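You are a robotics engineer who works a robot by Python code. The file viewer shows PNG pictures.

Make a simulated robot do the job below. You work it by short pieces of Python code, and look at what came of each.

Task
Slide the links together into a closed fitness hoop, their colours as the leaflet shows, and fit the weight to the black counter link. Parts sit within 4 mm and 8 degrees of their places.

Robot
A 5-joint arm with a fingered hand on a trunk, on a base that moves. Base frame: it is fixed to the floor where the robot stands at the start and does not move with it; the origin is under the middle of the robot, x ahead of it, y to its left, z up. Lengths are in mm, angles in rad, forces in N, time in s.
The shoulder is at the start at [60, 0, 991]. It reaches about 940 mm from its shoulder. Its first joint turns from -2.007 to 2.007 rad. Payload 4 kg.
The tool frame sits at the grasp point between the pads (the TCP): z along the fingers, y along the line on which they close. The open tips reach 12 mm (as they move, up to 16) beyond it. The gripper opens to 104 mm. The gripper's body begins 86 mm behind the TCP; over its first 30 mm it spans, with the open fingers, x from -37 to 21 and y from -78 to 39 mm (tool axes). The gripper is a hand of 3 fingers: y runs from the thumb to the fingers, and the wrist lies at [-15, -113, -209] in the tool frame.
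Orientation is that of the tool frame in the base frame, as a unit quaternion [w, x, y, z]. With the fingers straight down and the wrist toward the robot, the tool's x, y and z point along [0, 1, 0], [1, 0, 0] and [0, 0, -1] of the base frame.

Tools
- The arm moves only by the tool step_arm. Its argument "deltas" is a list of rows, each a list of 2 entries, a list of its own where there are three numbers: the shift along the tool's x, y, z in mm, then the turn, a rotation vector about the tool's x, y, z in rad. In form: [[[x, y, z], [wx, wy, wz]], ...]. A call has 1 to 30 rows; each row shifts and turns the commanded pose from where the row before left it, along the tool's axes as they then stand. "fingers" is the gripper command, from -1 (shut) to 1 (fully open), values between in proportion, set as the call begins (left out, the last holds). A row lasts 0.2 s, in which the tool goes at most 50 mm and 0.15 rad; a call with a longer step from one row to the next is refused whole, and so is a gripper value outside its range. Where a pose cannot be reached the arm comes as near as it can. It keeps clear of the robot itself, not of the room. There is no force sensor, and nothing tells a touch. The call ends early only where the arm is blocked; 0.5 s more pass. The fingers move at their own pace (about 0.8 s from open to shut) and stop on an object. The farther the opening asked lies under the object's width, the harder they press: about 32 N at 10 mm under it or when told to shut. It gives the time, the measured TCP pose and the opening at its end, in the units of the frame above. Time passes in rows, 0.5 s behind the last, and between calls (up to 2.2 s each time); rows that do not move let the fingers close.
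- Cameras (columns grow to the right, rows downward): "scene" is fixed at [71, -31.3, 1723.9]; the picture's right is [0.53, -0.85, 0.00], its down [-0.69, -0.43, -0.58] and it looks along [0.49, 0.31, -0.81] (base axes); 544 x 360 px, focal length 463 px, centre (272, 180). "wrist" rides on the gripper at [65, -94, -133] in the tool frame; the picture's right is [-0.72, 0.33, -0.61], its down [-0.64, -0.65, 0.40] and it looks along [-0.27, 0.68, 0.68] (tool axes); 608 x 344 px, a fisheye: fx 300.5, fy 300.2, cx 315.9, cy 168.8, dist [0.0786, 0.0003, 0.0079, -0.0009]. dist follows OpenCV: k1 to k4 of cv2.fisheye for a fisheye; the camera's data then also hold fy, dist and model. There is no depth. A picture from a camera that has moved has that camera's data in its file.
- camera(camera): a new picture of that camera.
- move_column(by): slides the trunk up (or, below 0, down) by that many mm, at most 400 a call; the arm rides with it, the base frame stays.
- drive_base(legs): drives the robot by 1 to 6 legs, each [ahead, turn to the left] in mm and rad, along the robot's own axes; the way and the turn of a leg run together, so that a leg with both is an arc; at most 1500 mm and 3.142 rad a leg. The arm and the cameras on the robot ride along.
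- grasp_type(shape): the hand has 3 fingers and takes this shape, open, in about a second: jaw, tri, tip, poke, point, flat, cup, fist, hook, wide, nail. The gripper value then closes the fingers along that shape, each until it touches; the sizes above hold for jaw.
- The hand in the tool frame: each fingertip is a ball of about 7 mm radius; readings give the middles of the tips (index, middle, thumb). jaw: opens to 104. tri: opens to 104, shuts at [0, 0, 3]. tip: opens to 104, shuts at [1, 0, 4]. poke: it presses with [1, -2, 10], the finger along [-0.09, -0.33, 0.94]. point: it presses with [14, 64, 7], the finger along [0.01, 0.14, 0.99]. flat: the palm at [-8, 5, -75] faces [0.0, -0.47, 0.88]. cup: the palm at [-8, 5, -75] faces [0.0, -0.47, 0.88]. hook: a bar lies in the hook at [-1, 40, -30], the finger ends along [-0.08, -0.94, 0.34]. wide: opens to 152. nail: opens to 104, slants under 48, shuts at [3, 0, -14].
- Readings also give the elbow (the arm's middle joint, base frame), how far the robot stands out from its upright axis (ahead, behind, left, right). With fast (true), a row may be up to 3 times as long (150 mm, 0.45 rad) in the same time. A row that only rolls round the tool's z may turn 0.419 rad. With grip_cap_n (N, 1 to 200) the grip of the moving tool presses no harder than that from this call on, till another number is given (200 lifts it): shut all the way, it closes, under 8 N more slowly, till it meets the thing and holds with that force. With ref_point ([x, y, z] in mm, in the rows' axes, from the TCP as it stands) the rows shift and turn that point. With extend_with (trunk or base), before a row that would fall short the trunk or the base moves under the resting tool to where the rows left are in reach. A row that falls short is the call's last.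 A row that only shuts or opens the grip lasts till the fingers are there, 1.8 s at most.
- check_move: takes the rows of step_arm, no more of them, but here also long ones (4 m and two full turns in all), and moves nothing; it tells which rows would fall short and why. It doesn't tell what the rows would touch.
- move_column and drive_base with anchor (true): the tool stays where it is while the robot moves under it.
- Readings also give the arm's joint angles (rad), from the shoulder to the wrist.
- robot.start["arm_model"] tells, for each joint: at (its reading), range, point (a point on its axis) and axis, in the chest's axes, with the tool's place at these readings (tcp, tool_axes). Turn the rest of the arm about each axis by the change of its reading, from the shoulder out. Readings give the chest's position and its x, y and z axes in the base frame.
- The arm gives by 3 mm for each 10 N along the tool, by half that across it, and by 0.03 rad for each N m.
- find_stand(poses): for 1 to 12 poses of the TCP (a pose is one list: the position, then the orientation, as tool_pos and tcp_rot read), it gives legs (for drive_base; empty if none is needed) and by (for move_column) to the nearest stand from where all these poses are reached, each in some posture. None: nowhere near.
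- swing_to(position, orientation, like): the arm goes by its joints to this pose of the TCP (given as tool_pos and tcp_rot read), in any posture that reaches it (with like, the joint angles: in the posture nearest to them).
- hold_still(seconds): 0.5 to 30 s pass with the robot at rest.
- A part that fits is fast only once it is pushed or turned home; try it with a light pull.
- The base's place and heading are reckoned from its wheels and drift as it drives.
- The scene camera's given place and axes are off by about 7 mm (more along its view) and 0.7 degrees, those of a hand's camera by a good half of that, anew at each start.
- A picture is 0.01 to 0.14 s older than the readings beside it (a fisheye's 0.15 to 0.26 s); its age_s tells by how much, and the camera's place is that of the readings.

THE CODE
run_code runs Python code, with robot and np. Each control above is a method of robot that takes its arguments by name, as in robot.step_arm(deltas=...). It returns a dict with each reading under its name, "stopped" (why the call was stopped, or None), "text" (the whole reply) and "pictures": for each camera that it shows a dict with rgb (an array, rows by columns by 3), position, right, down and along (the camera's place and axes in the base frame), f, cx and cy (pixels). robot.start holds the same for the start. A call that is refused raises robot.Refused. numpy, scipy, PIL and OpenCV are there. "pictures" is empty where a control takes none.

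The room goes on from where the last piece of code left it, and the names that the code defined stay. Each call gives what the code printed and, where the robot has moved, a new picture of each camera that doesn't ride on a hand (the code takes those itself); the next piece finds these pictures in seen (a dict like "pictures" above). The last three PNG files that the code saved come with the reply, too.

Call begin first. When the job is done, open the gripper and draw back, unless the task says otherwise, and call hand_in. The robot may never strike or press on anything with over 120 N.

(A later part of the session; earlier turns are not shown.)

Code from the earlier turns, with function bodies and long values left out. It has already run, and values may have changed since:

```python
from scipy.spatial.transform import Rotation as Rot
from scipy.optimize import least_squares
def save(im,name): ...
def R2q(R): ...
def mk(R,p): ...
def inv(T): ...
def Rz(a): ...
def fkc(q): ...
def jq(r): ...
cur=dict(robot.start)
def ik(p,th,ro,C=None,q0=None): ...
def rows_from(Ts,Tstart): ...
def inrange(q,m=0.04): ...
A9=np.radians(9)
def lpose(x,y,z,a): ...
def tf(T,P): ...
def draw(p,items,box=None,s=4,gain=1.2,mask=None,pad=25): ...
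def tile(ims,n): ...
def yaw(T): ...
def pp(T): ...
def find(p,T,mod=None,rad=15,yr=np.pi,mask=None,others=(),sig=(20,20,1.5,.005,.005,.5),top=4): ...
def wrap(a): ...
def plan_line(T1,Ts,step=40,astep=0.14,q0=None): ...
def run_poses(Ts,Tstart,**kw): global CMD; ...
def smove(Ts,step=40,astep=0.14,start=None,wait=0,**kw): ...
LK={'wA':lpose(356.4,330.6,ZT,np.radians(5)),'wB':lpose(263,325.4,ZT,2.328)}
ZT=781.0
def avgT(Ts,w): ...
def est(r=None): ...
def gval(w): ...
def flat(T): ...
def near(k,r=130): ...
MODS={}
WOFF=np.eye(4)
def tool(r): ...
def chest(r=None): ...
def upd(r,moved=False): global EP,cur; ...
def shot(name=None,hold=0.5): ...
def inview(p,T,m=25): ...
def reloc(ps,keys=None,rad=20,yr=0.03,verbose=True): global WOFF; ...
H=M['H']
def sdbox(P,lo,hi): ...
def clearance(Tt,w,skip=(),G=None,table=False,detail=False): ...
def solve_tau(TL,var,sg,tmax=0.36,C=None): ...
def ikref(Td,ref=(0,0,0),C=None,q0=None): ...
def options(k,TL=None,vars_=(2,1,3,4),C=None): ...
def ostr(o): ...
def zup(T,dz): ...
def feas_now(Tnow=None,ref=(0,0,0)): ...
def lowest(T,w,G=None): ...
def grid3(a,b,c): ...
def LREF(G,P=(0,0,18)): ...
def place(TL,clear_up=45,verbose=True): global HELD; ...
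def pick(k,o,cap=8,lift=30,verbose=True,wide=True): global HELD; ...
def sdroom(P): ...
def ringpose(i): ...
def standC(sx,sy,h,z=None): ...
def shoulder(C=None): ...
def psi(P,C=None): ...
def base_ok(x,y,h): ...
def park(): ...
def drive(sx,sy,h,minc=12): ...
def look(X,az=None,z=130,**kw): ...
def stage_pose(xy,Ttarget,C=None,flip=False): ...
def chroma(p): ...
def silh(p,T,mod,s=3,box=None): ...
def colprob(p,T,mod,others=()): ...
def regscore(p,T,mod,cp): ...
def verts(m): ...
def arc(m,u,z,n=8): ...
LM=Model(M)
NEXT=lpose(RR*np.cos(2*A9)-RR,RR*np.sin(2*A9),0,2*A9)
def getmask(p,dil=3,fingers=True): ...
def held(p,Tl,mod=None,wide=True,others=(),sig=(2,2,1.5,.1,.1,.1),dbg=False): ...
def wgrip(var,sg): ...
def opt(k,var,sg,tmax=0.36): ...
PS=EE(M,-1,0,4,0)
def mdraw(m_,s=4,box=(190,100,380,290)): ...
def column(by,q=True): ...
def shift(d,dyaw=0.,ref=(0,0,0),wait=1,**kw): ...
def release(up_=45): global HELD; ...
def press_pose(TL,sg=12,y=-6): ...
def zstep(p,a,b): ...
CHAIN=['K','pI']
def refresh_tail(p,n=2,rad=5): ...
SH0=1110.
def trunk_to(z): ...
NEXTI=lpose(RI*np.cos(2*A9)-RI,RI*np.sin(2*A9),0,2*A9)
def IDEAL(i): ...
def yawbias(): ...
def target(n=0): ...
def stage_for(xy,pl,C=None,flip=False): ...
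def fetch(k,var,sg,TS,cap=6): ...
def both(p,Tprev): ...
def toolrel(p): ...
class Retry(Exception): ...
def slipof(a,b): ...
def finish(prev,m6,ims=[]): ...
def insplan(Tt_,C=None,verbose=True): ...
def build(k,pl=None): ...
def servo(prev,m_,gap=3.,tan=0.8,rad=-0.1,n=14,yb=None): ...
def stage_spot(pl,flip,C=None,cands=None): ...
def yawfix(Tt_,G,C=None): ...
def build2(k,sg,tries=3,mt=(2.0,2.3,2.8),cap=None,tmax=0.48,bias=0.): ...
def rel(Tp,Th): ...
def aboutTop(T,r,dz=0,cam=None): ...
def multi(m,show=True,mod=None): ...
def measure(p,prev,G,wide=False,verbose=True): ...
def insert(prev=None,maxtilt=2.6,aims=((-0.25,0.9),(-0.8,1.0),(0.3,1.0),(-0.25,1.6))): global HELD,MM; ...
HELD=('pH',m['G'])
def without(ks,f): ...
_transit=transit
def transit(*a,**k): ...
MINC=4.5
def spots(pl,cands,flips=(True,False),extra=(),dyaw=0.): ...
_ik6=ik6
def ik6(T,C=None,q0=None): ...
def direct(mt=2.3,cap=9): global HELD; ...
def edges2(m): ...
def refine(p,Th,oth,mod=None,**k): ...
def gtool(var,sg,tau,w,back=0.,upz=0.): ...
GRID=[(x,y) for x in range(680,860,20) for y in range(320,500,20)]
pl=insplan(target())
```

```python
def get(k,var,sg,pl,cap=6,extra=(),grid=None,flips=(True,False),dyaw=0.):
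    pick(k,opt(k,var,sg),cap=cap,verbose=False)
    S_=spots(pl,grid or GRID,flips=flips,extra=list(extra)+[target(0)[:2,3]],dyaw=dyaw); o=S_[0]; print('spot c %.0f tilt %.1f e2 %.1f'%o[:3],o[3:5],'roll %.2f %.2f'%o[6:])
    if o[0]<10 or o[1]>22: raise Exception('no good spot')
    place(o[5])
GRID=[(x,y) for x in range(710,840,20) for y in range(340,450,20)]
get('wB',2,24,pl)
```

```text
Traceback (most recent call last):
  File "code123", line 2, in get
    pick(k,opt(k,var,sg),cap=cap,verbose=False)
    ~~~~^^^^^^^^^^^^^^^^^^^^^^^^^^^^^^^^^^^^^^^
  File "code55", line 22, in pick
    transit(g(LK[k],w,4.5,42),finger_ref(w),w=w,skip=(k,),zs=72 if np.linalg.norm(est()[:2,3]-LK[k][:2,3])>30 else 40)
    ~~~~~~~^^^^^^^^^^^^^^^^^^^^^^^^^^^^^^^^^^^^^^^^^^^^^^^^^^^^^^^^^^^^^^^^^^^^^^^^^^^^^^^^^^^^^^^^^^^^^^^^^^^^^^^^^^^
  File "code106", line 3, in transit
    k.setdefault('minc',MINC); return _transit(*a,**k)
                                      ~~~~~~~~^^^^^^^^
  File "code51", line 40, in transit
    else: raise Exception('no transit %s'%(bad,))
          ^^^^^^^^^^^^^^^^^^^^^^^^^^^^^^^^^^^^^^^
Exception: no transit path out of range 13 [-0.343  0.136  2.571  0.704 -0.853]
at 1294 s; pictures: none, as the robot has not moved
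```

```python
def arc_transit(Td,ref=(0,0,0),w=None,zs=72,skip=(),minc=8,Tnow=None,dry=False):
    G=HELD[1] if HELD else None; skip=tuple(skip)+((HELD[0],) if HELD else ())
    wn=cur['grip_width']; w_=wn if w is None else w; C=chest(); S=feas_now(Tnow); F,q,e,ok=ikref(Td,ref); assert ok; best=None
    for extra in (0,30):
        A=zup(S,max(zs+extra-lowest(S,wn,G),0)); B=zup(F,max(zs+extra-lowest(F,w_,G),0))
        try:
            P1=plan_line(A,S,14,.12,jq(cur))[0] if np.linalg.norm(A[:3,3]-S[:3,3])>1 else []
            P3=plan_line(F,B,18,.12)[0] if np.linalg.norm(B[:3,3]-F[:3,3])>1 else []
        except Exception as ex: print(ex); continue
        qa,qb=ik6(A,q0=jq(cur))[0],ik6(B)[0]; sh=shoulder()
        pol=lambda T:(np.hypot(*(T[:2,3]-sh[:2])),np.arctan2(*(inv(C)@T)[[1,0],3]-[0,60]),T[2,3])
        a,b=np.array(pol(A)),np.array(pol(B)); tha,thb=np.pi-qa[1:4].sum(),np.pi-qb[1:4].sum()
        for rm in (None,340,300,270,380):
          for flat_ in (0,1):
            n=int(max(abs(qa[0]-qb[0])/0.07,abs(qa[0]+qa[4]-qb[0]-qb[4])/0.11,abs(a[0]-b[0])/20,8))+2; P2=[]; qq=qa; good=True
            for i in range(1,n+1):
                f=i/n; bump=np.sin(np.pi*f); r,an,z=a+(b-a)*f
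                if rm: r+=(rm-r)*bump
                th=(tha+(thb-tha)*f)*(1-flat_*bump)
                qq,ok=ik(tf(C,[60+r*np.cos(an),r*np.sin(an),0])[0]*[1,1,0]+[0,0,z],th,qa[4]+(qb[4]-qa[4])*f,C,qq)
                if i==n: qq=qb
                if not inrange(qq,0.03): good=False; break
                P2.append(C@fkc(qq))
            if not good: continue
            L=[A]+P2
            if max(np.linalg.norm(x[:3,3]-y[:3,3]) for x,y in zip(L,L[1:]))>49 or max(np.linalg.norm(Rot.from_matrix(x[:3,:3].T@y[:3,:3]).as_rotvec()) for x,y in zip(L,L[1:]))>0.149: continue
            c=min(clearance(T,max(w_,wn),skip,G,detail=True) for T in P2); lo=min(lowest(T,w_,G) for T in P2)
            c3=min([clearance(T,w_,skip,G) for T in P3]+[99])
            if lo>zs-15 and c3>=1 and (best is None or min(c[0],45)>min(best[0][0],45)+2): best=(c,P1,P2,P3)
        if best and best[0][0]>30: break
    if best is None or best[0][0]<minc: raise Exception('no arc %s'%(best and best[0],))
    c,P1,P2,P3=best; print(' arc path, clear %.0f %s'%c)
    if dry: return c
    allp=P1+P2+P3; t=robot.check_move(deltas=rows_from(allp[:30],S))['text']
    if 'every row' not in t: raise Exception(t)
    if w is not None and P1: run_poses(P1,S); S=P1[-1]; allp=P2+P3
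    run_poses(allp+[allp[-1]],S,**({} if w is None else dict(fingers=gval(w)))); return F
def transit(*a,**k):
    k.setdefault('minc',MINC)
    try: return _transit(*a,**k)
    except Exception as ex:
        if 'no transit' not in str(ex): raise
        return arc_transit(*a,**k)
get('wB',2,24,pl)
```

```text
path out of range 1 [ 1.748 -0.492  4.239 -0.841  0.255]
path out of range 1 [ 1.748 -0.397  4.245 -0.941  0.255]
Traceback (most recent call last):
  File "code123", line 2, in get
    pick(k,opt(k,var,sg),cap=cap,verbose=False)
    ~~~~^^^^^^^^^^^^^^^^^^^^^^^^^^^^^^^^^^^^^^^
  File "code55", line 22, in pick
    transit(g(LK[k],w,4.5,42),finger_ref(w),w=w,skip=(k,),zs=72 if np.linalg.norm(est()[:2,3]-LK[k][:2,3])>30 else 40)
    ~~~~~~~^^^^^^^^^^^^^^^^^^^^^^^^^^^^^^^^^^^^^^^^^^^^^^^^^^^^^^^^^^^^^^^^^^^^^^^^^^^^^^^^^^^^^^^^^^^^^^^^^^^^^^^^^^^
  File "code124", line 43, in transit
    return arc_transit(*a,**k)
  File "code124", line 31, in arc_transit
    if best is None or best[0][0]<minc: raise Exception('no arc %s'%(best and best[0],))
                                        ^^^^^^^^^^^^^^^^^^^^^^^^^^^^^^^^^^^^^^^^^^^^^^^^
Exception: no arc None
at 1294 s; pictures: none, as the robot has not moved
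```

```python
def ik6(T,C=None,q0=None):
    q,a,b=_ik6(T,C,q0); q=q.copy(); q[4]=wrap(q[4])
    if q0 is not None and (a>2 or not inrange(np.r_[q[:4],0],0.0)):
        q2,a2,b2=_ik6(T,C,None); q2=q2.copy(); q2[4]=wrap(q2[4])
        if a2<a+0.5: q,a,b=q2,a2,b2
    return q,a,b
get('wB',2,24,pl)
```

```text
!! out of reach, approached as far as the arm can: row 14 (row 14: the arm would meet the robot's body; short by 11.0 mm and 0.14 rad)
Traceback (most recent call last):
  File "code55", line 22, in pick
    transit(g(LK[k],w,4.5,42),finger_ref(w),w=w,skip=(k,),zs=72 if np.linalg.norm(est()[:2,3]-LK[k][:2,3])>30 else 40)
    ~~~~~~~^^^^^^^^^^^^^^^^^^^^^^^^^^^^^^^^^^^^^^^^^^^^^^^^^^^^^^^^^^^^^^^^^^^^^^^^^^^^^^^^^^^^^^^^^^^^^^^^^^^^^^^^^^^
  File "code124", line 40, in transit
    try: return _transit(*a,**k)
                ~~~~~~~~^^^^^^^^
  File "code51", line 48, in transit
    run_poses(allp+[allp[-1]],S,**({} if w is None else dict(fingers=gval(w))))
    ~~~~~~~~~^^^^^^^^^^^^^^^^^^^^^^^^^^^^^^^^^^^^^^^^^^^^^^^^^^^^^^^^^^^^^^^^^^
  File "code32", line 23, in run_poses
    if r['stopped']: CMD=None; raise Exception('stopped: %s'%r['stopped'])
                               ^^^^^^^^^^^^^^^^^^^^^^^^^^^^^^^^^^^^^^^^^^^
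Exception: stopped: out of reach, approached as far as the arm can: row 14 (row 14: the arm would meet the robot's body; short by 11.0 mm and 0.14 rad)
at 1305 s; pictures: scene
```

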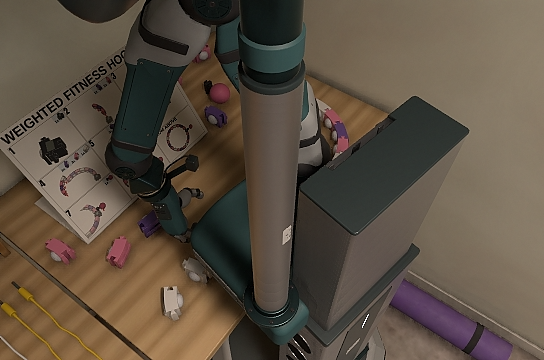

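```python
print(pp(est()),jq(cur).round(2),{k:cur[k] for k in cur if 'stand' in k or 'out' in k}, 'lowest',lowest(est(),cur['grip_width']))
o=opt('wB',2,24); w=o['wg']+9
def chk(Ts):
    t=robot.check_move(deltas=rows_from(Ts,tool(cur)))['text']; return t
for u in (130,60,0):
    T=ikref(LK['wB']@gtool(2,o['sg'],o['tau'],w,4.5,u))[0]
    r=robot.find_stand(poses=[list(map(float,np.r_[T[:3,3],R2q(T[:3,:3])]))]); print(u,tf(inv(chest()),T[:3,3]).round(),r['text'][:300])
print(tf(inv(chest()),est()[:3,3]).round()); print(WOFF.round(2))
```

```text
[415.2 371.2 901.2 | yaw -73.1 tilt -137.9 -6.6] [-0.83  0.21  2.53  0.66 -1.3 ] {'out of reach, approached as far as the arm can': "row 14 (row 14: the arm would meet the robot's body; short by 11.0 mm and 0.14 rad)", "joints allow a turn about the tool's z of": [0.0, 0.0], 'stands out': [309.0, 286.0, 326.0, 326.0]} lowest 86.42332044868067
130 [[ 131.  265. -171.]] legs: []
by: -100.0
60 [[ 131.  265. -241.]] legs: []
by: 100.0
0 [[ 131.  265. -301.]] legs: []
by: 0.0
[[ 214.  124. -208.]]
[[ 1.    0.02  0.   -5.66]
 [-0.02  1.    0.    0.37]
 [ 0.    0.    1.    0.  ]
 [ 0.    0.    0.    1.  ]]
at 1305 s; pictures: scene
```

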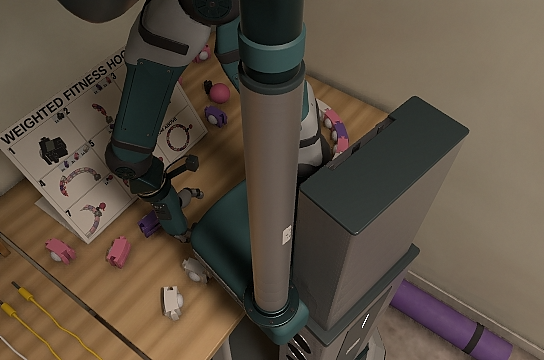

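```python
_sdroom=sdroom
def sdroom(P):
    return np.minimum(_sdroom(P),sdbox(tf(inv(chest()),P),[-150,-130,-190],[125,235,-70]))
print(clearance(est(),cur['grip_width'],detail=True))
S=feas_now(); q=jq(cur); C=chest(); qn,ok=ik(S[:3,3]+C[:3,:3]@[50,-50,10],np.pi-q[1:4].sum(),q[4]); print(qn,ok,clearance(C@fkc(qn),cur['grip_width'],detail=True))
smove(C@fkc(qn),start=S,step=20)
def straight(d):
    C=chest(); h=yaw(C); assert base_ok(C[0,3]+d*np.cos(h),C[1,3]+d*np.sin(h),h)>10
    park(); r=upd(robot.drive_base(legs=[[float(d),0]]),True); assert not r['stopped']
    upd(robot.hold_still(seconds=0.5)); print('shoulder',shoulder().round(),'heading %.1f'%np.degrees(yaw(chest())))
straight(-150)
p1=look((700,330)); reloc([p1])
for k in ['wB','wA']: print(k,pp(LK[k]),[ostr(o) for o in options(k) if o['c']>-3])
```

```text
(np.float64(37.64181620665974), 'room')
[-0.488  0.214  2.468  0.725 -1.3  ] True (np.float64(91.92051857361295), 'vA')
shoulder [ 457.   48. 1111.] heading 75.3
   pD [-1.1 -0.2 -0.1] 0.5 0.73
   vD [-1. -0.  0.] 0.1 0.75
   pI [-0.9 -0.   0.1] -0.2 0.8
   K [-1.4 -0.4 -1.1] -0.3 0.8
   vE [-1.1  1.7 -0.9] 0.7 0.72
reloc n=5 shift [ 1.1 -0.2] rot -0.22 res 0.4
wB [254.6 332.6 781.0 | yaw 134.2 tilt 0.0 0.0] ['V1 s24 t-2 e0.0 c35(wA) ro-0.2', 'V1 s15 t-4 e0.0 c32(wA) ro-0.2', 'V1 s27 t-2 e0.0 c36(wA) ro-0.2']
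wA [339.4 329.6 781.0 | yaw 3.7 tilt 0.0 0.0] ['V3 s16 t11 e0.4 c39(wB) ro-2.7', 'V3 s8 t16 e0.6 c37(wB) ro-2.6']
at 1315 s; pictures: scene
```

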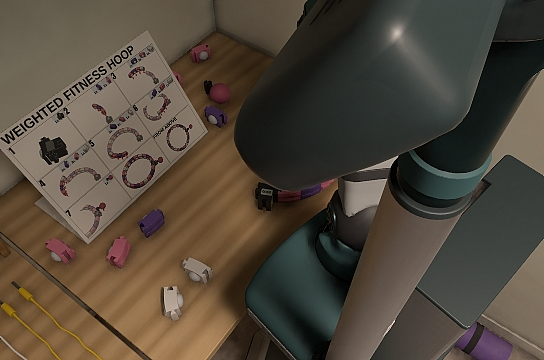

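```python
CD=standC(495,192,75.3)
pick('wB',opt('wB',1,26),cap=6,verbose=False)
for fl in (True,False):
    TS=stage_for((770,390),pl,CD,fl); print(fl,pp(TS),ikref(TS@inv(HELD[1]),LREF(HELD[1]))[1:])
TS=stage_for((770,390),pl,CD,True); place(TS)
straight(150); p1=look((800,330)); reloc([p1],CHAIN)
```

```text
wB [254.6 334.9 780.9 | yaw 134.0 tilt -0.1 -0.0] sc 0.72 inl 0.71 n 256
wB [254.8 335.2 780.6 | yaw 134.0 tilt -0.1 0.1] sc 0.72 inl 0.78 n 213
wB [254.3 334.7 780.0 | yaw 134.1 tilt -0.0 0.1] sc 0.66 inl 0.73 n 173
 held [256.3 334.5 809.6 | yaw 134.3 tilt -1.0 1.3] 0.69 [[23.1, 8.7, 13.5], [22.3, -8.6, 14.0], [-22.7, 1.2, 35.6]] 36.8 [[8.7, 25.4, 3.7], [-8.6, 24.6, 3.9], [0.7, -25.4, 2.9]]
True [770.0 390.0 781.0 | yaw 56.4 tilt 0.0 0.0] (array([ 0.499,  0.716,  1.936,  0.276, -0.173]), np.float64(1.0912363894379982), np.True_)
False [770.0 390.0 781.0 | yaw -123.1 tilt 0.0 0.0] (array([0.466, 0.757, 1.844, 0.756, 2.95 ]), np.float64(2.7488775405828165), np.True_)
wB [769.6 388.2 781.1 | yaw 56.7 tilt -0.0 -0.1] sc 0.68 inl 0.78 n 252
 placed, tilt at set-down 1.1, off [-0.4 -1.8] 0.3
shoulder [ 497.  192. 1110.] heading 75.0
   K [-0.6 -0.3 -1.3] 0.1 0.68
   pI [0.9 0.  0.9] -0.3 0.71
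   pD [ 0.4 -0.3  0.5] 0.2 0.7
   wD [ 0.8  1.  -0.3] -0.4 0.66
   vB [ 1.3  0.2 -0. ] 0.2 0.79
   wC [0.7 0.5 0.1] 0.3 0.66
   pG [1.1 0.2 0.1] -0.1 0.73
reloc n=7 shift [-0.7 -0.2] rot -0.05 res 0.5
at 1345 s; pictures: scene, pick.png
```

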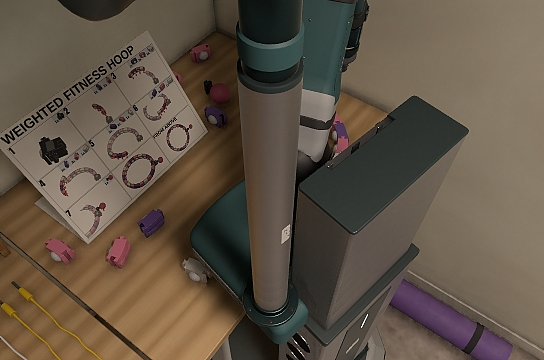

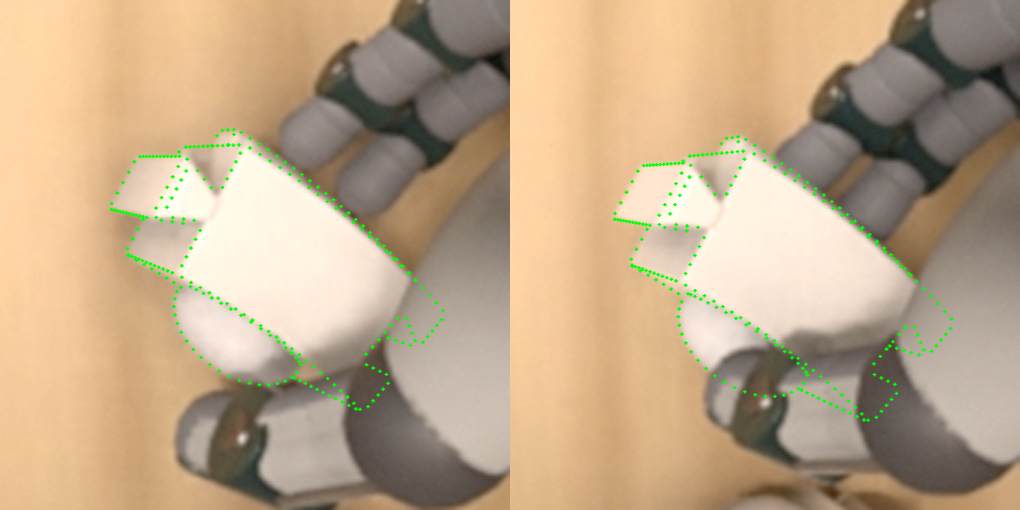

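```python
pl=insplan(target()); print(yawbias())
build2('wB',26,tries=3,cap=9,mt=(2.5,2.6,2.8))
```

```text
plan sg 26 tau -4.3 off 0.0 e 0.0 True True [0.52 0.77 1.83 0.8  2.85] clear 41 wB
-1.0
build wB staged yaw 56.7 tau -4.4 off 0.0
wB [769.3 387.7 781.9 | yaw 57.9 tilt -0.0 -0.1] sc 0.71 inl 0.75 n 211
wB [770.1 387.7 782.7 | yaw 56.1 tilt -0.1 -0.0] sc 0.7 inl 0.65 n 162
wB [769.9 388.6 782.8 | yaw 56.4 tilt -0.1 -0.0] sc 0.7 inl 0.65 n 150
 held [770.9 389.8 811.5 | yaw 55.4 tilt 0.1 -3.1] 0.68 [[-26.4, -8.9, 14.0], [-27.3, 7.8, 14.9], [18.0, -2.4, 34.7]] 35.6 [[8.9, 23.7, 4.0], [-7.9, 24.5, 4.0], [1.3, -25.1, 2.7]]
  yawfix -0.4
 insert tilt 0.1 True q [0.52 0.66 1.85 0.89 2.84] clear 41 W
  slot-tab: rad 0.61 tan 2.22 up 9.18 | tilt -1.4 -1.7 yaw 1.8 | prev 863.7 483.5 42.8 0.86 | held 0.60 | w 35.0 | old [0.7 2.2 9.6]
  slot-tab: rad -0.46 tan -0.52 up 6.50 | tilt -1.0 0.8 yaw -0.0 | prev 864.1 482.8 42.8 0.86 | held 0.61 | w 35.0 | old [-0.6 -0.4  6.3]
  slot-tab: rad -0.15 tan 0.15 up 3.56 | tilt -1.1 0.8 yaw -0.9 | prev 863.6 483.0 42.9 0.86 | held 0.61 | w 35.0 | old [-0.3  0.3  3.3]
  slot-tab: rad -0.37 tan 0.88 up 4.32 | tilt -1.5 0.9 yaw -0.9 | prev 864.0 483.3 42.9 0.85 | held 0.60 | w 35.0 | old [-0.8  1.2  3.6]
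  slot-tab: rad 0.34 tan -0.02 up -2.87 | tilt -1.1 0.3 yaw -3.2 | prev 863.2 483.0 43.0 0.87 | held 0.62 | w 35.1 | old [ 0.1  0.1 -3. ]
   slip 0.3 rot 0.6
  slot-tab: rad 0.27 tan 0.51 up -6.76 | tilt -0.8 -0.1 yaw -2.0 | prev 862.7 483.3 42.4 0.85 | held 0.63 | w 34.7 | old [ 0.3  0.5 -6.5]
   slip 0.8 rot 1.2
  slot-tab: rad 0.19 tan 0.02 up -11.30 | tilt -1.1 0.3 yaw -1.1 | prev 862.8 483.4 42.1 0.86 | held 0.63 | w 34.8 | old [  0.3   0.1 -11.4]
   slip 0.3 rot 0.6
  slot-tab: rad 0.46 tan -0.77 up -20.24 | tilt -3.3 -0.2 yaw -0.2 | prev 863.0 483.7 41.8 0.86 | held 0.60 | w 34.7 | old [  0.5  -0.4 -20.5]
   slip 1.1 rot 2.1
  slot-tab: rad 0.74 tan -0.65 up -36.11 | tilt -1.4 -0.2 yaw 0.3 | prev 863.0 483.7 41.7 0.90 | held 0.68 | w 34.7 | old [  0.3  -0.5 -37.5]
 joint pE-wB [0.7 0.2 0.0 | yaw 0.8 tilt 0.0 0.0] z 1.5 | vs ideal [0.3 7.0 0.0 | yaw 2.3 tilt 0.0 0.0]
at 1374 s; pictures: scene, pick.png, ins.png
```

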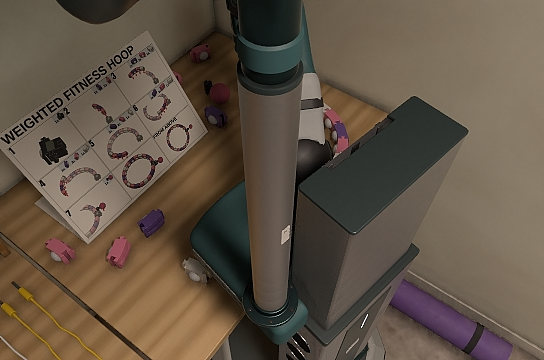

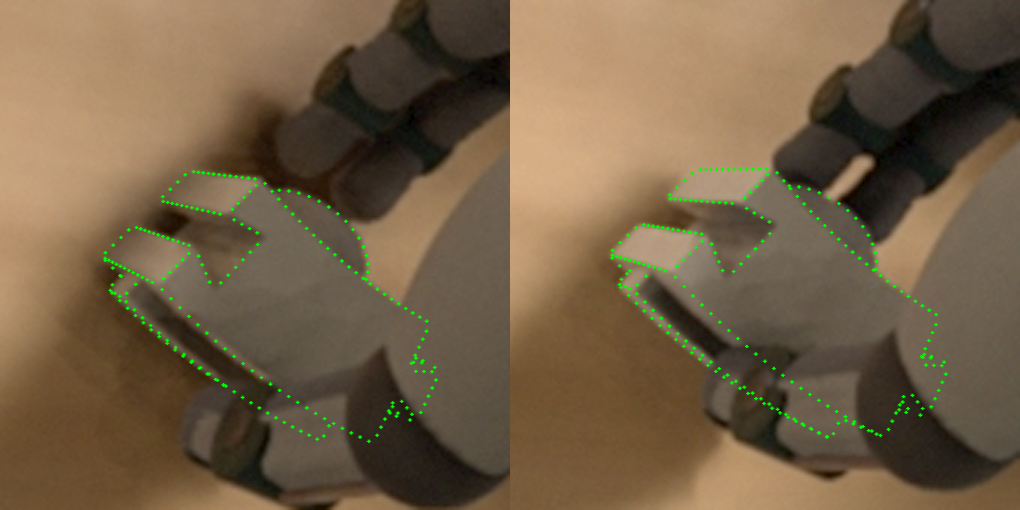

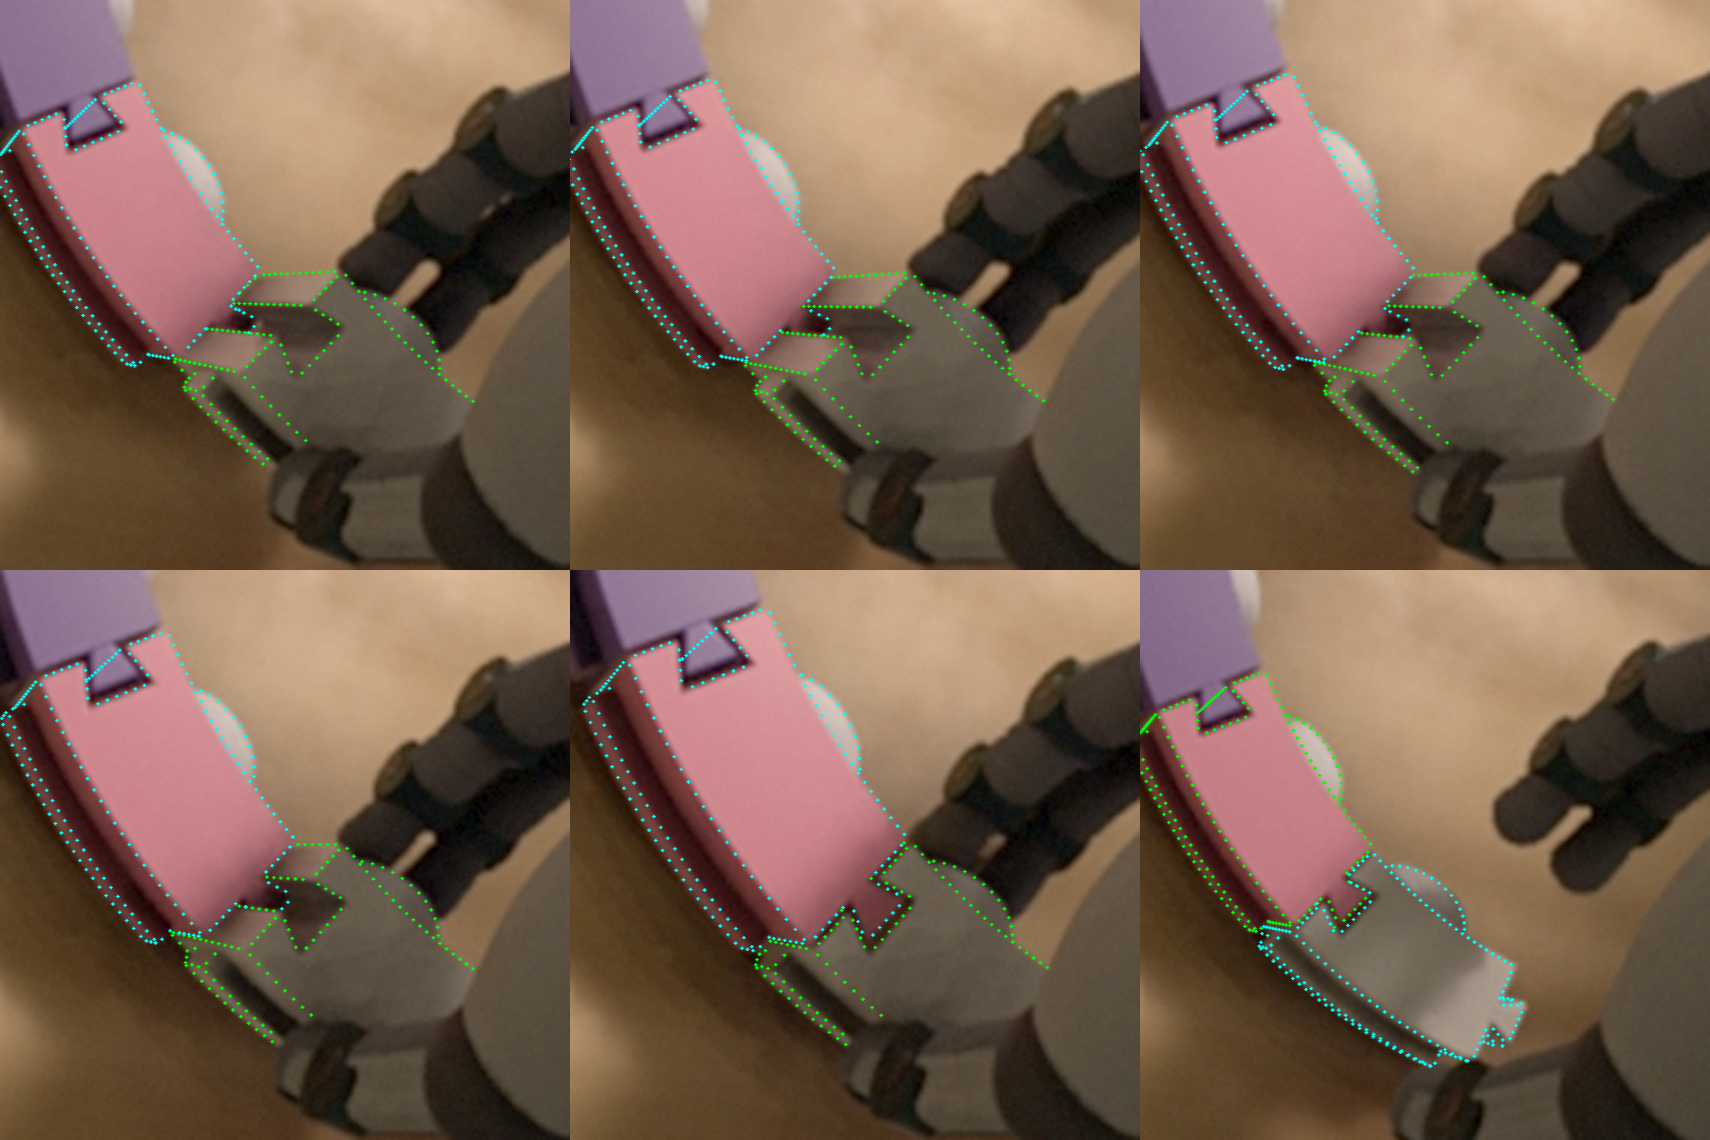

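```python
def survey(ps,keys=None,rad=6,update=True):
    R={}
    for p in ps:
        for k in (keys or CHAIN):
            if not inview(p,LK[k],12): continue
            T,inf=find(p,LK[k],MODS.get(k,LM),rad=rad,yr=0.025,mask=p['mask'],others=near(k,70),sig=(20,20,0.7,.003,.003,.5),top=2)
            if inf['sc']>0.58: R.setdefault(k,[]).append(T)
    for k in (keys or CHAIN):
        if k not in R: print(k,'not seen'); continue
        T=flat(avgT(R[k],[1/len(R[k])]*len(R[k]))); d=(T[:2,3]-LK[k][:2,3]).round(1)
        if update: LK[k]=T
        i=CHAIN.index(k) if k in CHAIN else 0
        print(k,len(R[k]),'%.1f %.1f %.1f'%(*T[:2,3],np.degrees(yaw(T))),'moved',d,'spread %.1f'%max(np.linalg.norm(x[:2,3]-T[:2,3]) for x in R[k]),'z',[round(x[2,3]-ZT,1) for x in R[k]],('joint '+pp(inv(LK[CHAIN[i-1]]@NEXT)@T)[:28]) if i else '')
ps=[look((740,300),z=150),look((860,340),z=150),look((850,460),z=150),look((700,330),az=psi((700,330))-0.6,z=150)]
survey(ps); print(pp(NEXT),pp(NEXTI))
save(tile([draw(q,[(LK[k],MODS.get(k,LM)) for k in LK if inview(q,LK[k])],(0,0,450,344),2,1.4) for q in ps],2),'v.png')
```

```text
Traceback (most recent call last):
  File "code130", line 14, in <module>
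    ps=[look((740,300),z=150),look((860,340),z=150),look((850,460),z=150),look((700,330),az=psi((700,330))-0.6,z=150)]
                                                                          ~~~~^^^^^^^^^^^^^^^^^^^^^^^^^^^^^^^^^^^^^^^
  File "code56", line 48, in look
    transit(spose(P,az),**kw); return shot()
    ~~~~~~~^^^^^^^^^^^^^^^^^^
  File "code124", line 40, in transit
    try: return _transit(*a,**k)
                ~~~~~~~~^^^^^^^^
  File "code51", line 22, in transit
    if not ok: raise Exception('transit unreachable %s e=%.1f'%(q,e))
               ^^^^^^^^^^^^^^^^^^^^^^^^^^^^^^^^^^^^^^^^^^^^^^^^^^^^^^
Exception: transit unreachable [1.043 0.008 2.582 0.551 0.27 ] e=0.0
at 1383 s; pictures: scene
```

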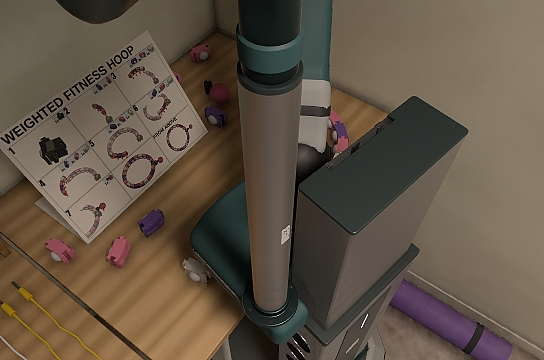

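```python
ps=[look((850,460),z=150),look((890,400),z=140),look((860,320),z=150),look((790,290),z=150),look((750,310),z=140)]
survey(ps); print(pp(NEXT),pp(NEXTI))
save(tile([draw(q,[(LK[k],MODS.get(k,LM)) for k in LK if inview(q,LK[k])],(0,0,450,344),2,1.4) for q in ps[:4]],2),'v.png')
```

```text
Traceback (most recent call last):
  File "code131", line 1, in <module>
    ps=[look((850,460),z=150),look((890,400),z=140),look((860,320),z=150),look((790,290),z=150),look((750,310),z=140)]
                              ~~~~^^^^^^^^^^^^^^^^^
  File "code56", line 48, in look
    transit(spose(P,az),**kw); return shot()
    ~~~~~~~^^^^^^^^^^^^^^^^^^
  File "code124", line 43, in transit
    return arc_transit(*a,**k)
  File "code124", line 31, in arc_transit
    if best is None or best[0][0]<minc: raise Exception('no arc %s'%(best and best[0],))
                                        ^^^^^^^^^^^^^^^^^^^^^^^^^^^^^^^^^^^^^^^^^^^^^^^^
Exception: no arc (np.float64(7.734883844202727), 'room')
at 1384 s; pictures: scene
```

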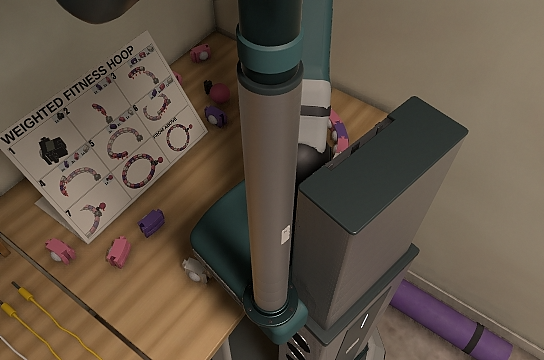

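```python
def looks(L):
    out=[]
    for a in L:
        try: out.append(look(a[:2],z=a[2],az=None if len(a)<4 else psi(a[:2])+a[3]))
        except Exception as ex:
            if 'stopped' in str(ex): raise
            print('skip',a,str(ex)[:60])
    return out
ps=looks([(850,460,150),(860,400,140),(850,320,150),(790,290,150),(750,310,140)])
survey(ps); print(pp(NEXT),pp(NEXTI))
save(tile([draw(q,[(LK[k],MODS.get(k,LM)) for k in LK if inview(q,LK[k])],(0,0,450,344),2,1.4) for q in ps[:4]],2),'v.png')
```

```text
K 3 587.9 313.4 -158.2 moved [-1.2 -0.2] spread 0.7 z [np.float64(-0.2), np.float64(-0.4), np.float64(-0.5)] 
pI 3 614.2 269.4 -140.7 moved [-0.8 -0.2] spread 0.7 z [np.float64(0.5), np.float64(0.7), np.float64(1.0)] joint [-0.1 -0.5 0.0 | yaw -0.5 ti
vD 3 652.6 235.3 -122.1 moved [-1.3  0. ] spread 0.3 z [np.float64(0.1), np.float64(-0.3), np.float64(-0.3)] joint [-0.2 -0.4 0.0 | yaw 0.6 til
pD 3 699.9 215.1 -104.0 moved [-1.1 -0.5] spread 0.4 z [np.float64(0.3), np.float64(0.5), np.float64(0.5)] joint [-0.0 -0.3 0.0 | yaw 0.1 til
wD 3 751.0 210.3 -86.4 moved [-0.6  1. ] spread 0.5 z [np.float64(0.0), np.float64(0.0), np.float64(-0.1)] joint [0.3 -0.5 0.0 | yaw -0.4 til
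pC 3 801.9 221.4 -68.9 moved [ 0.5 -0.2] spread 0.5 z [np.float64(0.3), np.float64(0.2), np.float64(0.4)] joint [0.3 0.3 0.0 | yaw -0.4 tilt
vB 3 847.1 248.3 -49.5 moved [ 0.1 -0. ] spread 0.9 z [np.float64(-0.2), np.float64(0.8), np.float64(-0.1)] joint [-0.4 0.9 0.0 | yaw 1.4 tilt
pH 3 880.6 287.9 -30.4 moved [-0.6  0.5] spread 0.6 z [np.float64(0.1), np.float64(-0.1), np.float64(-0.3)] joint [-0.2 0.1 0.0 | yaw 1.1 tilt
wC 4 900.6 336.8 -13.4 moved [-0.3  0.4] spread 0.6 z [np.float64(0.1), np.float64(0.3), np.float64(-0.1), np.float64(0.1)] joint [1.0 0.9 0.0 | yaw -1.0 tilt
pG 5 904.5 389.1 5.1 moved [-0.2  0.1] spread 1.2 z [np.float64(0.2), np.float64(0.0), np.float64(0.1), np.float64(0.5), np.float64(-0.2)] joint [-0.0 0.6 0.0 | yaw 0.5 tilt
vE 3 892.0 439.8 23.4 moved [-0.3  0.5] spread 0.8 z [np.float64(0.4), np.float64(0.1), np.float64(0.8)] joint [0.3 0.4 0.0 | yaw 0.3 tilt 
pE 2 863.6 484.5 41.1 moved [0.5 0.5] spread 0.3 z [np.float64(0.4), np.float64(0.3)] joint [0.1 1.2 0.0 | yaw -0.3 tilt
wB 2 823.1 517.9 59.8 moved [-0.2  0.1] spread 0.3 z [np.float64(0.8), np.float64(0.5)] joint [-0.3 0.7 0.0 | yaw 0.7 tilt
[-8.1 51.1 0.0 | yaw 18.0 tilt 0.0 0.0] [-8.0 50.8 0.0 | yaw 18.0 tilt 0.0 0.0]
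at 1391 s; pictures: scene, v.png
```

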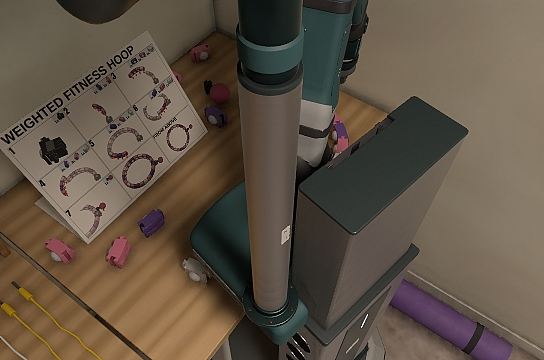

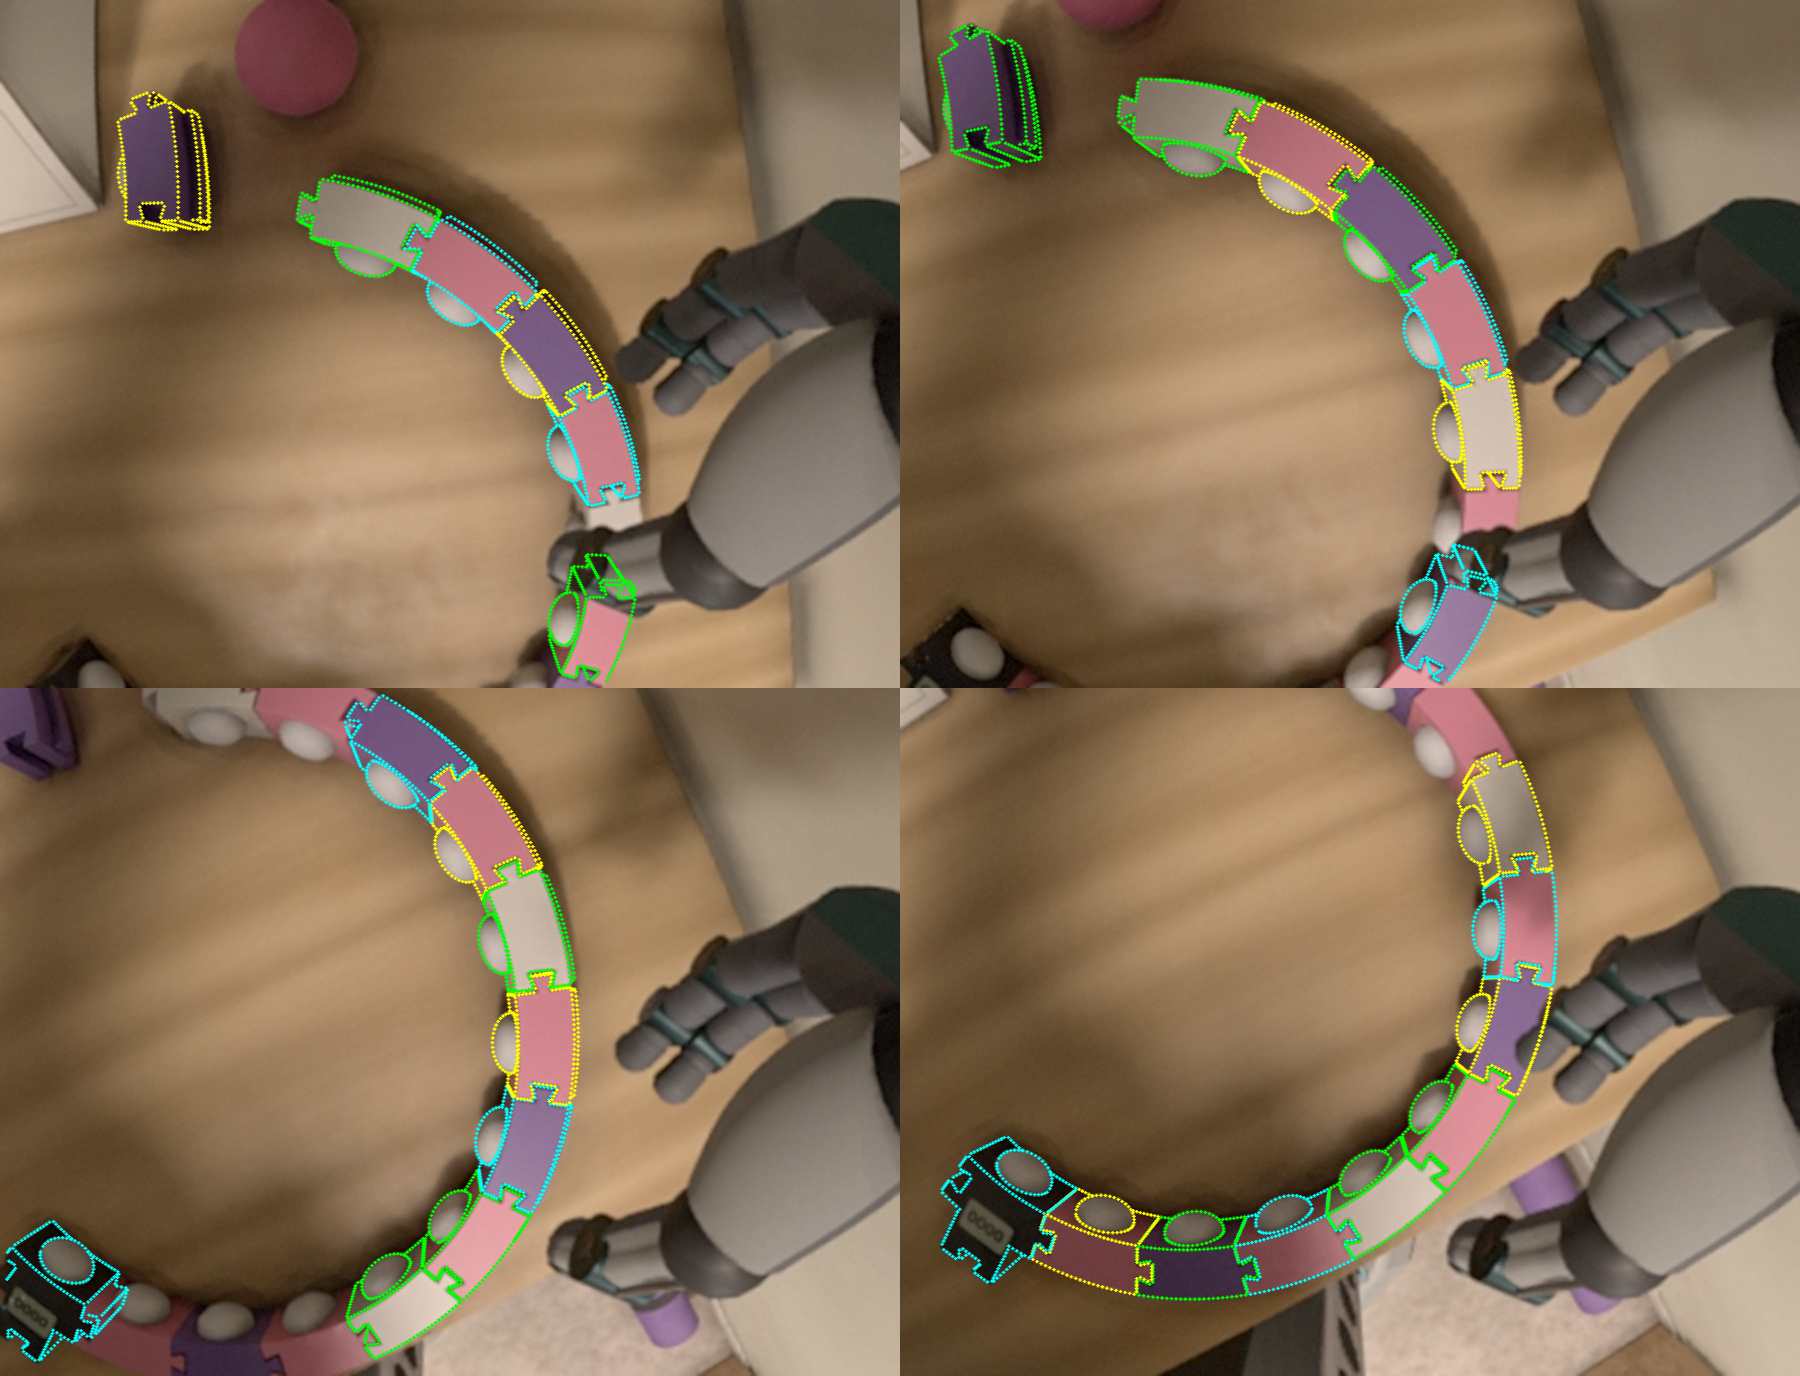

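```python
JP=np.array([-2.0,28.5,0])   # joint point in the link frame
def joint(dy,dt):
    P=JP; return mk(Rz(dy),P-Rz(dy)@P+Rz(A9)@np.array([0,dt,0]))@NEXT
def closure(T,n,dys=None,dt=0.3):
    for i in range(n): T=T@joint(0 if dys is None else dys[i],dt)
    D=inv(LK['K'])@T; return np.array([D[0,3],D[1,3],np.degrees(yaw(D))])
def steer(dt=0.3,T=None,n=None):
    n=21-len(CHAIN) if n is None else n; T=LK[CHAIN[-1]] if T is None else T
    s=least_squares(lambda x:np.r_[closure(T,n,np.radians(x),dt)*[3,3,3],x],np.zeros(n)); return s.x
n=21-len(CHAIN)
for dt in (-0.4,0.15,0.7): print(dt,closure(LK[CHAIN[-1]],n,None,dt).round(1),steer(dt).round(1))
```

```text
-0.4 [-0.8  4.2  1.9] [-1.1 -0.3  0.2  0.5  0.4  0.1 -0.4 -1.2]
0.15 [2.4 5.3 1.9] [-2.  -0.5  0.6  1.2  1.2  0.6 -0.6 -2.1]
0.7 [5.5 6.4 1.9] [-2.9 -0.7  1.   1.9  1.9  1.  -0.7 -2.9]
at 1391 s; pictures: none, as the robot has not moved
```

```python
def DES(i): return LK['K']@np.linalg.matrix_power(inv(joint(0,0.15)),20-i)
def yawbias():
    D=inv(DES(len(CHAIN)))@LK[CHAIN[-1]]@NEXT
    return float(np.clip(-np.degrees(yaw(D)),-0.8,0.8))
print([pp(inv(DES(i))@LK[CHAIN[i]])[:26] for i in (8,10,12)])
def settle(prev,m6,lim=3.0,ylim=1.5):
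    i=len(CHAIN); Th=m6['Tp']@NEXT; Th=mk(Rz(yaw(m6['Th'])),Th[:3,3]); d=DES(i)[:2,3]-Th[:2,3]; dy=np.degrees(wrap(yaw(DES(i))-yaw(Th))); print('  ease by',d.round(1),'%.1f'%dy)
    if np.linalg.norm(d)<1.3 and abs(dy)<1.2: return m6
    d*=min(1,lim/np.linalg.norm(d)); column(1.0)
    shift(np.r_[d,0],np.radians(np.clip(dy,-ylim,ylim)),LREF(m6['G']),wait=2); column(-1.0); p=shot(); return measure(p,prev,m6['G'])
def finish(prev,m6,ims=[]):
    if EASE: m6=settle(prev,m6); ims=list(ims)[-4:]+[mdraw(m6,3)]
    k=HELD[0]; LK[prev]=flat(m6['Tp']); LK[k]=LK[prev]@NEXT; release(12); CHAIN.append(k); trunk_to(SH0); p=shot(); refresh_tail(p,3)
    print(' vs wanted',pp(inv(DES(len(CHAIN)-1))@LK[k])[:28])
    save(tile(list(ims)+[draw(p,[(LK[j],MODS.get(j,LM)) for j in CHAIN[-2:]],(190,100,380,290),3,1.5)],3),'ins.png')
EASE=True
pl14=insplan(DES(14)); pl13=insplan(DES(13))
get('vC',3,16,pl14,grid=[(x,y) for x in range(780,830,15) for y in range(300,350,15)],extra=[(715,410)])
```

```text
['[-2.8 1.7 0.0 | yaw 0.8 ti', '[-2.6 4.2 0.0 | yaw 1.5 ti', '[-1.9 7.3 0.0 | yaw 1.9 ti']
plan sg 26 tau -12.5 off 0.0 e 0.0 True True [0.37 0.74 1.91 0.83 2.41] clear -11 vC
plan sg 26 tau -7.3 off 0.0 e 0.0 True True [0.45 0.76 1.86 0.81 2.66] clear 10 W
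vC [726.6 566.0 779.4 | yaw -3.6 tilt -0.1 0.0] sc 0.75 inl 0.79 n 258
vC [726.5 565.9 779.9 | yaw -3.3 tilt -0.0 -0.1] sc 0.67 inl 0.74 n 198
vC [726.5 566.0 779.6 | yaw -3.1 tilt 0.0 -0.1] sc 0.6 inl 0.68 n 179
 held [726.6 564.9 810.3 | yaw -2.9 tilt 1.1 0.4] 0.69 [[4.7, -32.0, 9.0], [-12.4, -28.4, 13.1], [-0.9, 40.6, 30.1]] 59.4 [[9.3, 37.4, 3.9], [-8.4, 33.9, 4.3], [-1.1, -37.7, 3.5]]
spot c 29 tilt 24.1 e2 0.0 ((795, 330), False) roll -2.38 -0.86
Traceback (most recent call last):
  File "code134", line 18, in <module>
    get('vC',3,16,pl14,grid=[(x,y) for x in range(780,830,15) for y in range(300,350,15)],extra=[(715,410)])
    ~~~^^^^^^^^^^^^^^^^^^^^^^^^^^^^^^^^^^^^^^^^^^^^^^^^^^^^^^^^^^^^^^^^^^^^^^^^^^^^^^^^^^^^^^^^^^^^^^^^^^^^^
  File "code123", line 4, in get
    if o[0]<10 or o[1]>22: raise Exception('no good spot')
                           ^^^^^^^^^^^^^^^^^^^^^^^^^^^^^^^
Exception: no good spot
at 1403 s; pictures: scene, pick.png
```

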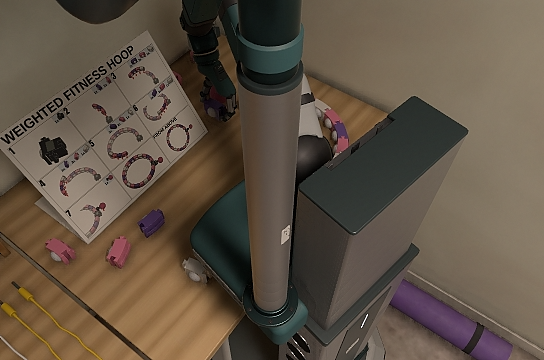

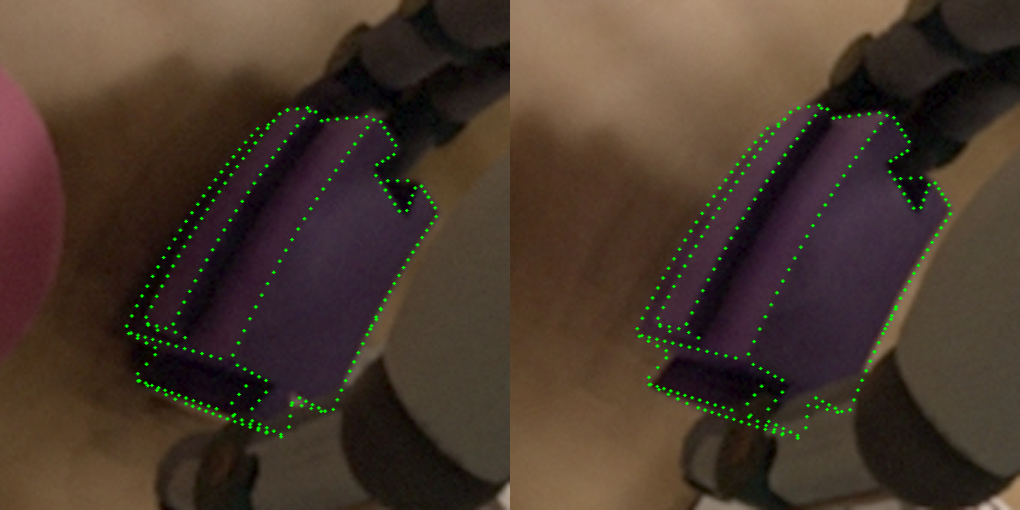

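```python
def midspots(pl,cands,maxe=13,extra=()):
    k,G=HELD; out=[]
    for xy in cands:
        for a in np.radians(np.arange(-180,180,10)):
            TS=lpose(*xy,ZT,a); F,q,e,ok=ikref(TS@inv(G),LREF(G))
            if not ok or e>maxe or abs(q[4])>2.9 or not ikref(zup(TS,100)@inv(G),LREF(G))[3]: continue
            tau,off=solve_tau(TS,2,np.radians(26),0.36)
            if off>0.02: continue
            T=TS@gtool(2,np.radians(26),tau,52,5); F2,q2,e2,ok2=ikref(T)
            if not ok2 or e2>2 or not ikref(zup(T,90))[3]: continue
            c=min([clearance(F,cur['grip_width']+18,(k,),G),clearance(T,52,(k,))]+[np.linalg.norm(np.array(xy)-np.array(x))-75 for x in extra])
            out.append((c,e,np.degrees(tau-pl['tau']),xy,np.degrees(a),TS))
    out.sort(key=lambda o:-(min(o[0],35)-o[1]*0.5-abs(o[2])*0.7)); return out
M_=midspots(pl14,[(795,330),(810,345),(780,320)])
for o in M_[:6]: print('c %.0f tilt %.1f dtau %.1f'%o[:3],o[3:5])
```

```text
c 31 tilt 3.7 dtau 33.1 ((810, 345), np.float64(-29.999999999999996))
c 22 tilt 8.8 dtau 27.5 ((810, 345), np.float64(-20.0))
c 23 tilt 4.4 dtau 33.1 ((795, 330), np.float64(-29.999999999999996))
c 16 tilt 4.7 dtau 33.1 ((780, 320), np.float64(-29.999999999999996))
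c 13 tilt 9.5 dtau 27.1 ((795, 330), np.float64(-20.0))
c 12 tilt 9.8 dtau 27.0 ((780, 320), np.float64(-20.0))
at 1403 s; pictures: none, as the robot has not moved
```

```python
place(lpose(812,345,ZT,np.radians(-15)))
pl=insplan(target())
GRID=[(x,y) for x in range(680,800,15) for y in range(380,470,15)]
pick('pJ',opt('pJ',1,27),cap=6,verbose=False)
S_=spots(pl,GRID,extra=[target(0)[:2,3]])
for o in S_[:6]: print('c %.0f tilt %.1f e2 %.1f'%o[:3],o[3:5],'roll %.2f %.2f'%o[6:])
```

```text
vC [814.0 347.8 779.7 | yaw -19.0 tilt 0.0 0.0] sc 0.84 inl 0.82 n 241
 placed, tilt at set-down 11.3, off [2.  2.8] -4.0
plan sg 26 tau -7.8 off 0.0 e 0.0 True True [0.43 0.75 1.87 0.8  2.64] clear 11 W
pJ [781.7 765.9 781.6 | yaw -1.8 tilt -0.0 0.0] sc 0.84 inl 0.81 n 196
pJ [781.8 766.0 781.6 | yaw -1.8 tilt -0.0 -0.0] sc 0.84 inl 0.85 n 183
pJ [781.5 766.1 782.1 | yaw -1.7 tilt 0.0 -0.0] sc 0.82 inl 0.84 n 153
 held [774.2 765.6 810.0 | yaw 1.7 tilt -3.1 6.9] 0.79 [[20.4, 6.7, 24.4], [23.7, -7.3, 17.3], [-19.6, -6.0, 35.3]] 29.5 [[7.7, 18.7, 4.0], [-7.9, 22.5, 4.0], [-0.5, -23.9, 3.1]]
c 52 tilt 27.8 e2 0.0 ((695, 395), True) roll -0.48 2.52
c 52 tilt 27.8 e2 0.0 ((710, 380), True) roll -0.48 2.52
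c 49 tilt 27.8 e2 0.0 ((680, 410), True) roll -0.48 2.52
c 60 tilt 27.8 e2 0.0 ((710, 395), True) roll -0.48 2.52
c 61 tilt 27.8 e2 0.0 ((695, 410), True) roll -0.48 2.52
c 57 tilt 27.8 e2 0.0 ((680, 425), True) roll -0.48 2.52
at 1424 s; pictures: scene, pick.png
```

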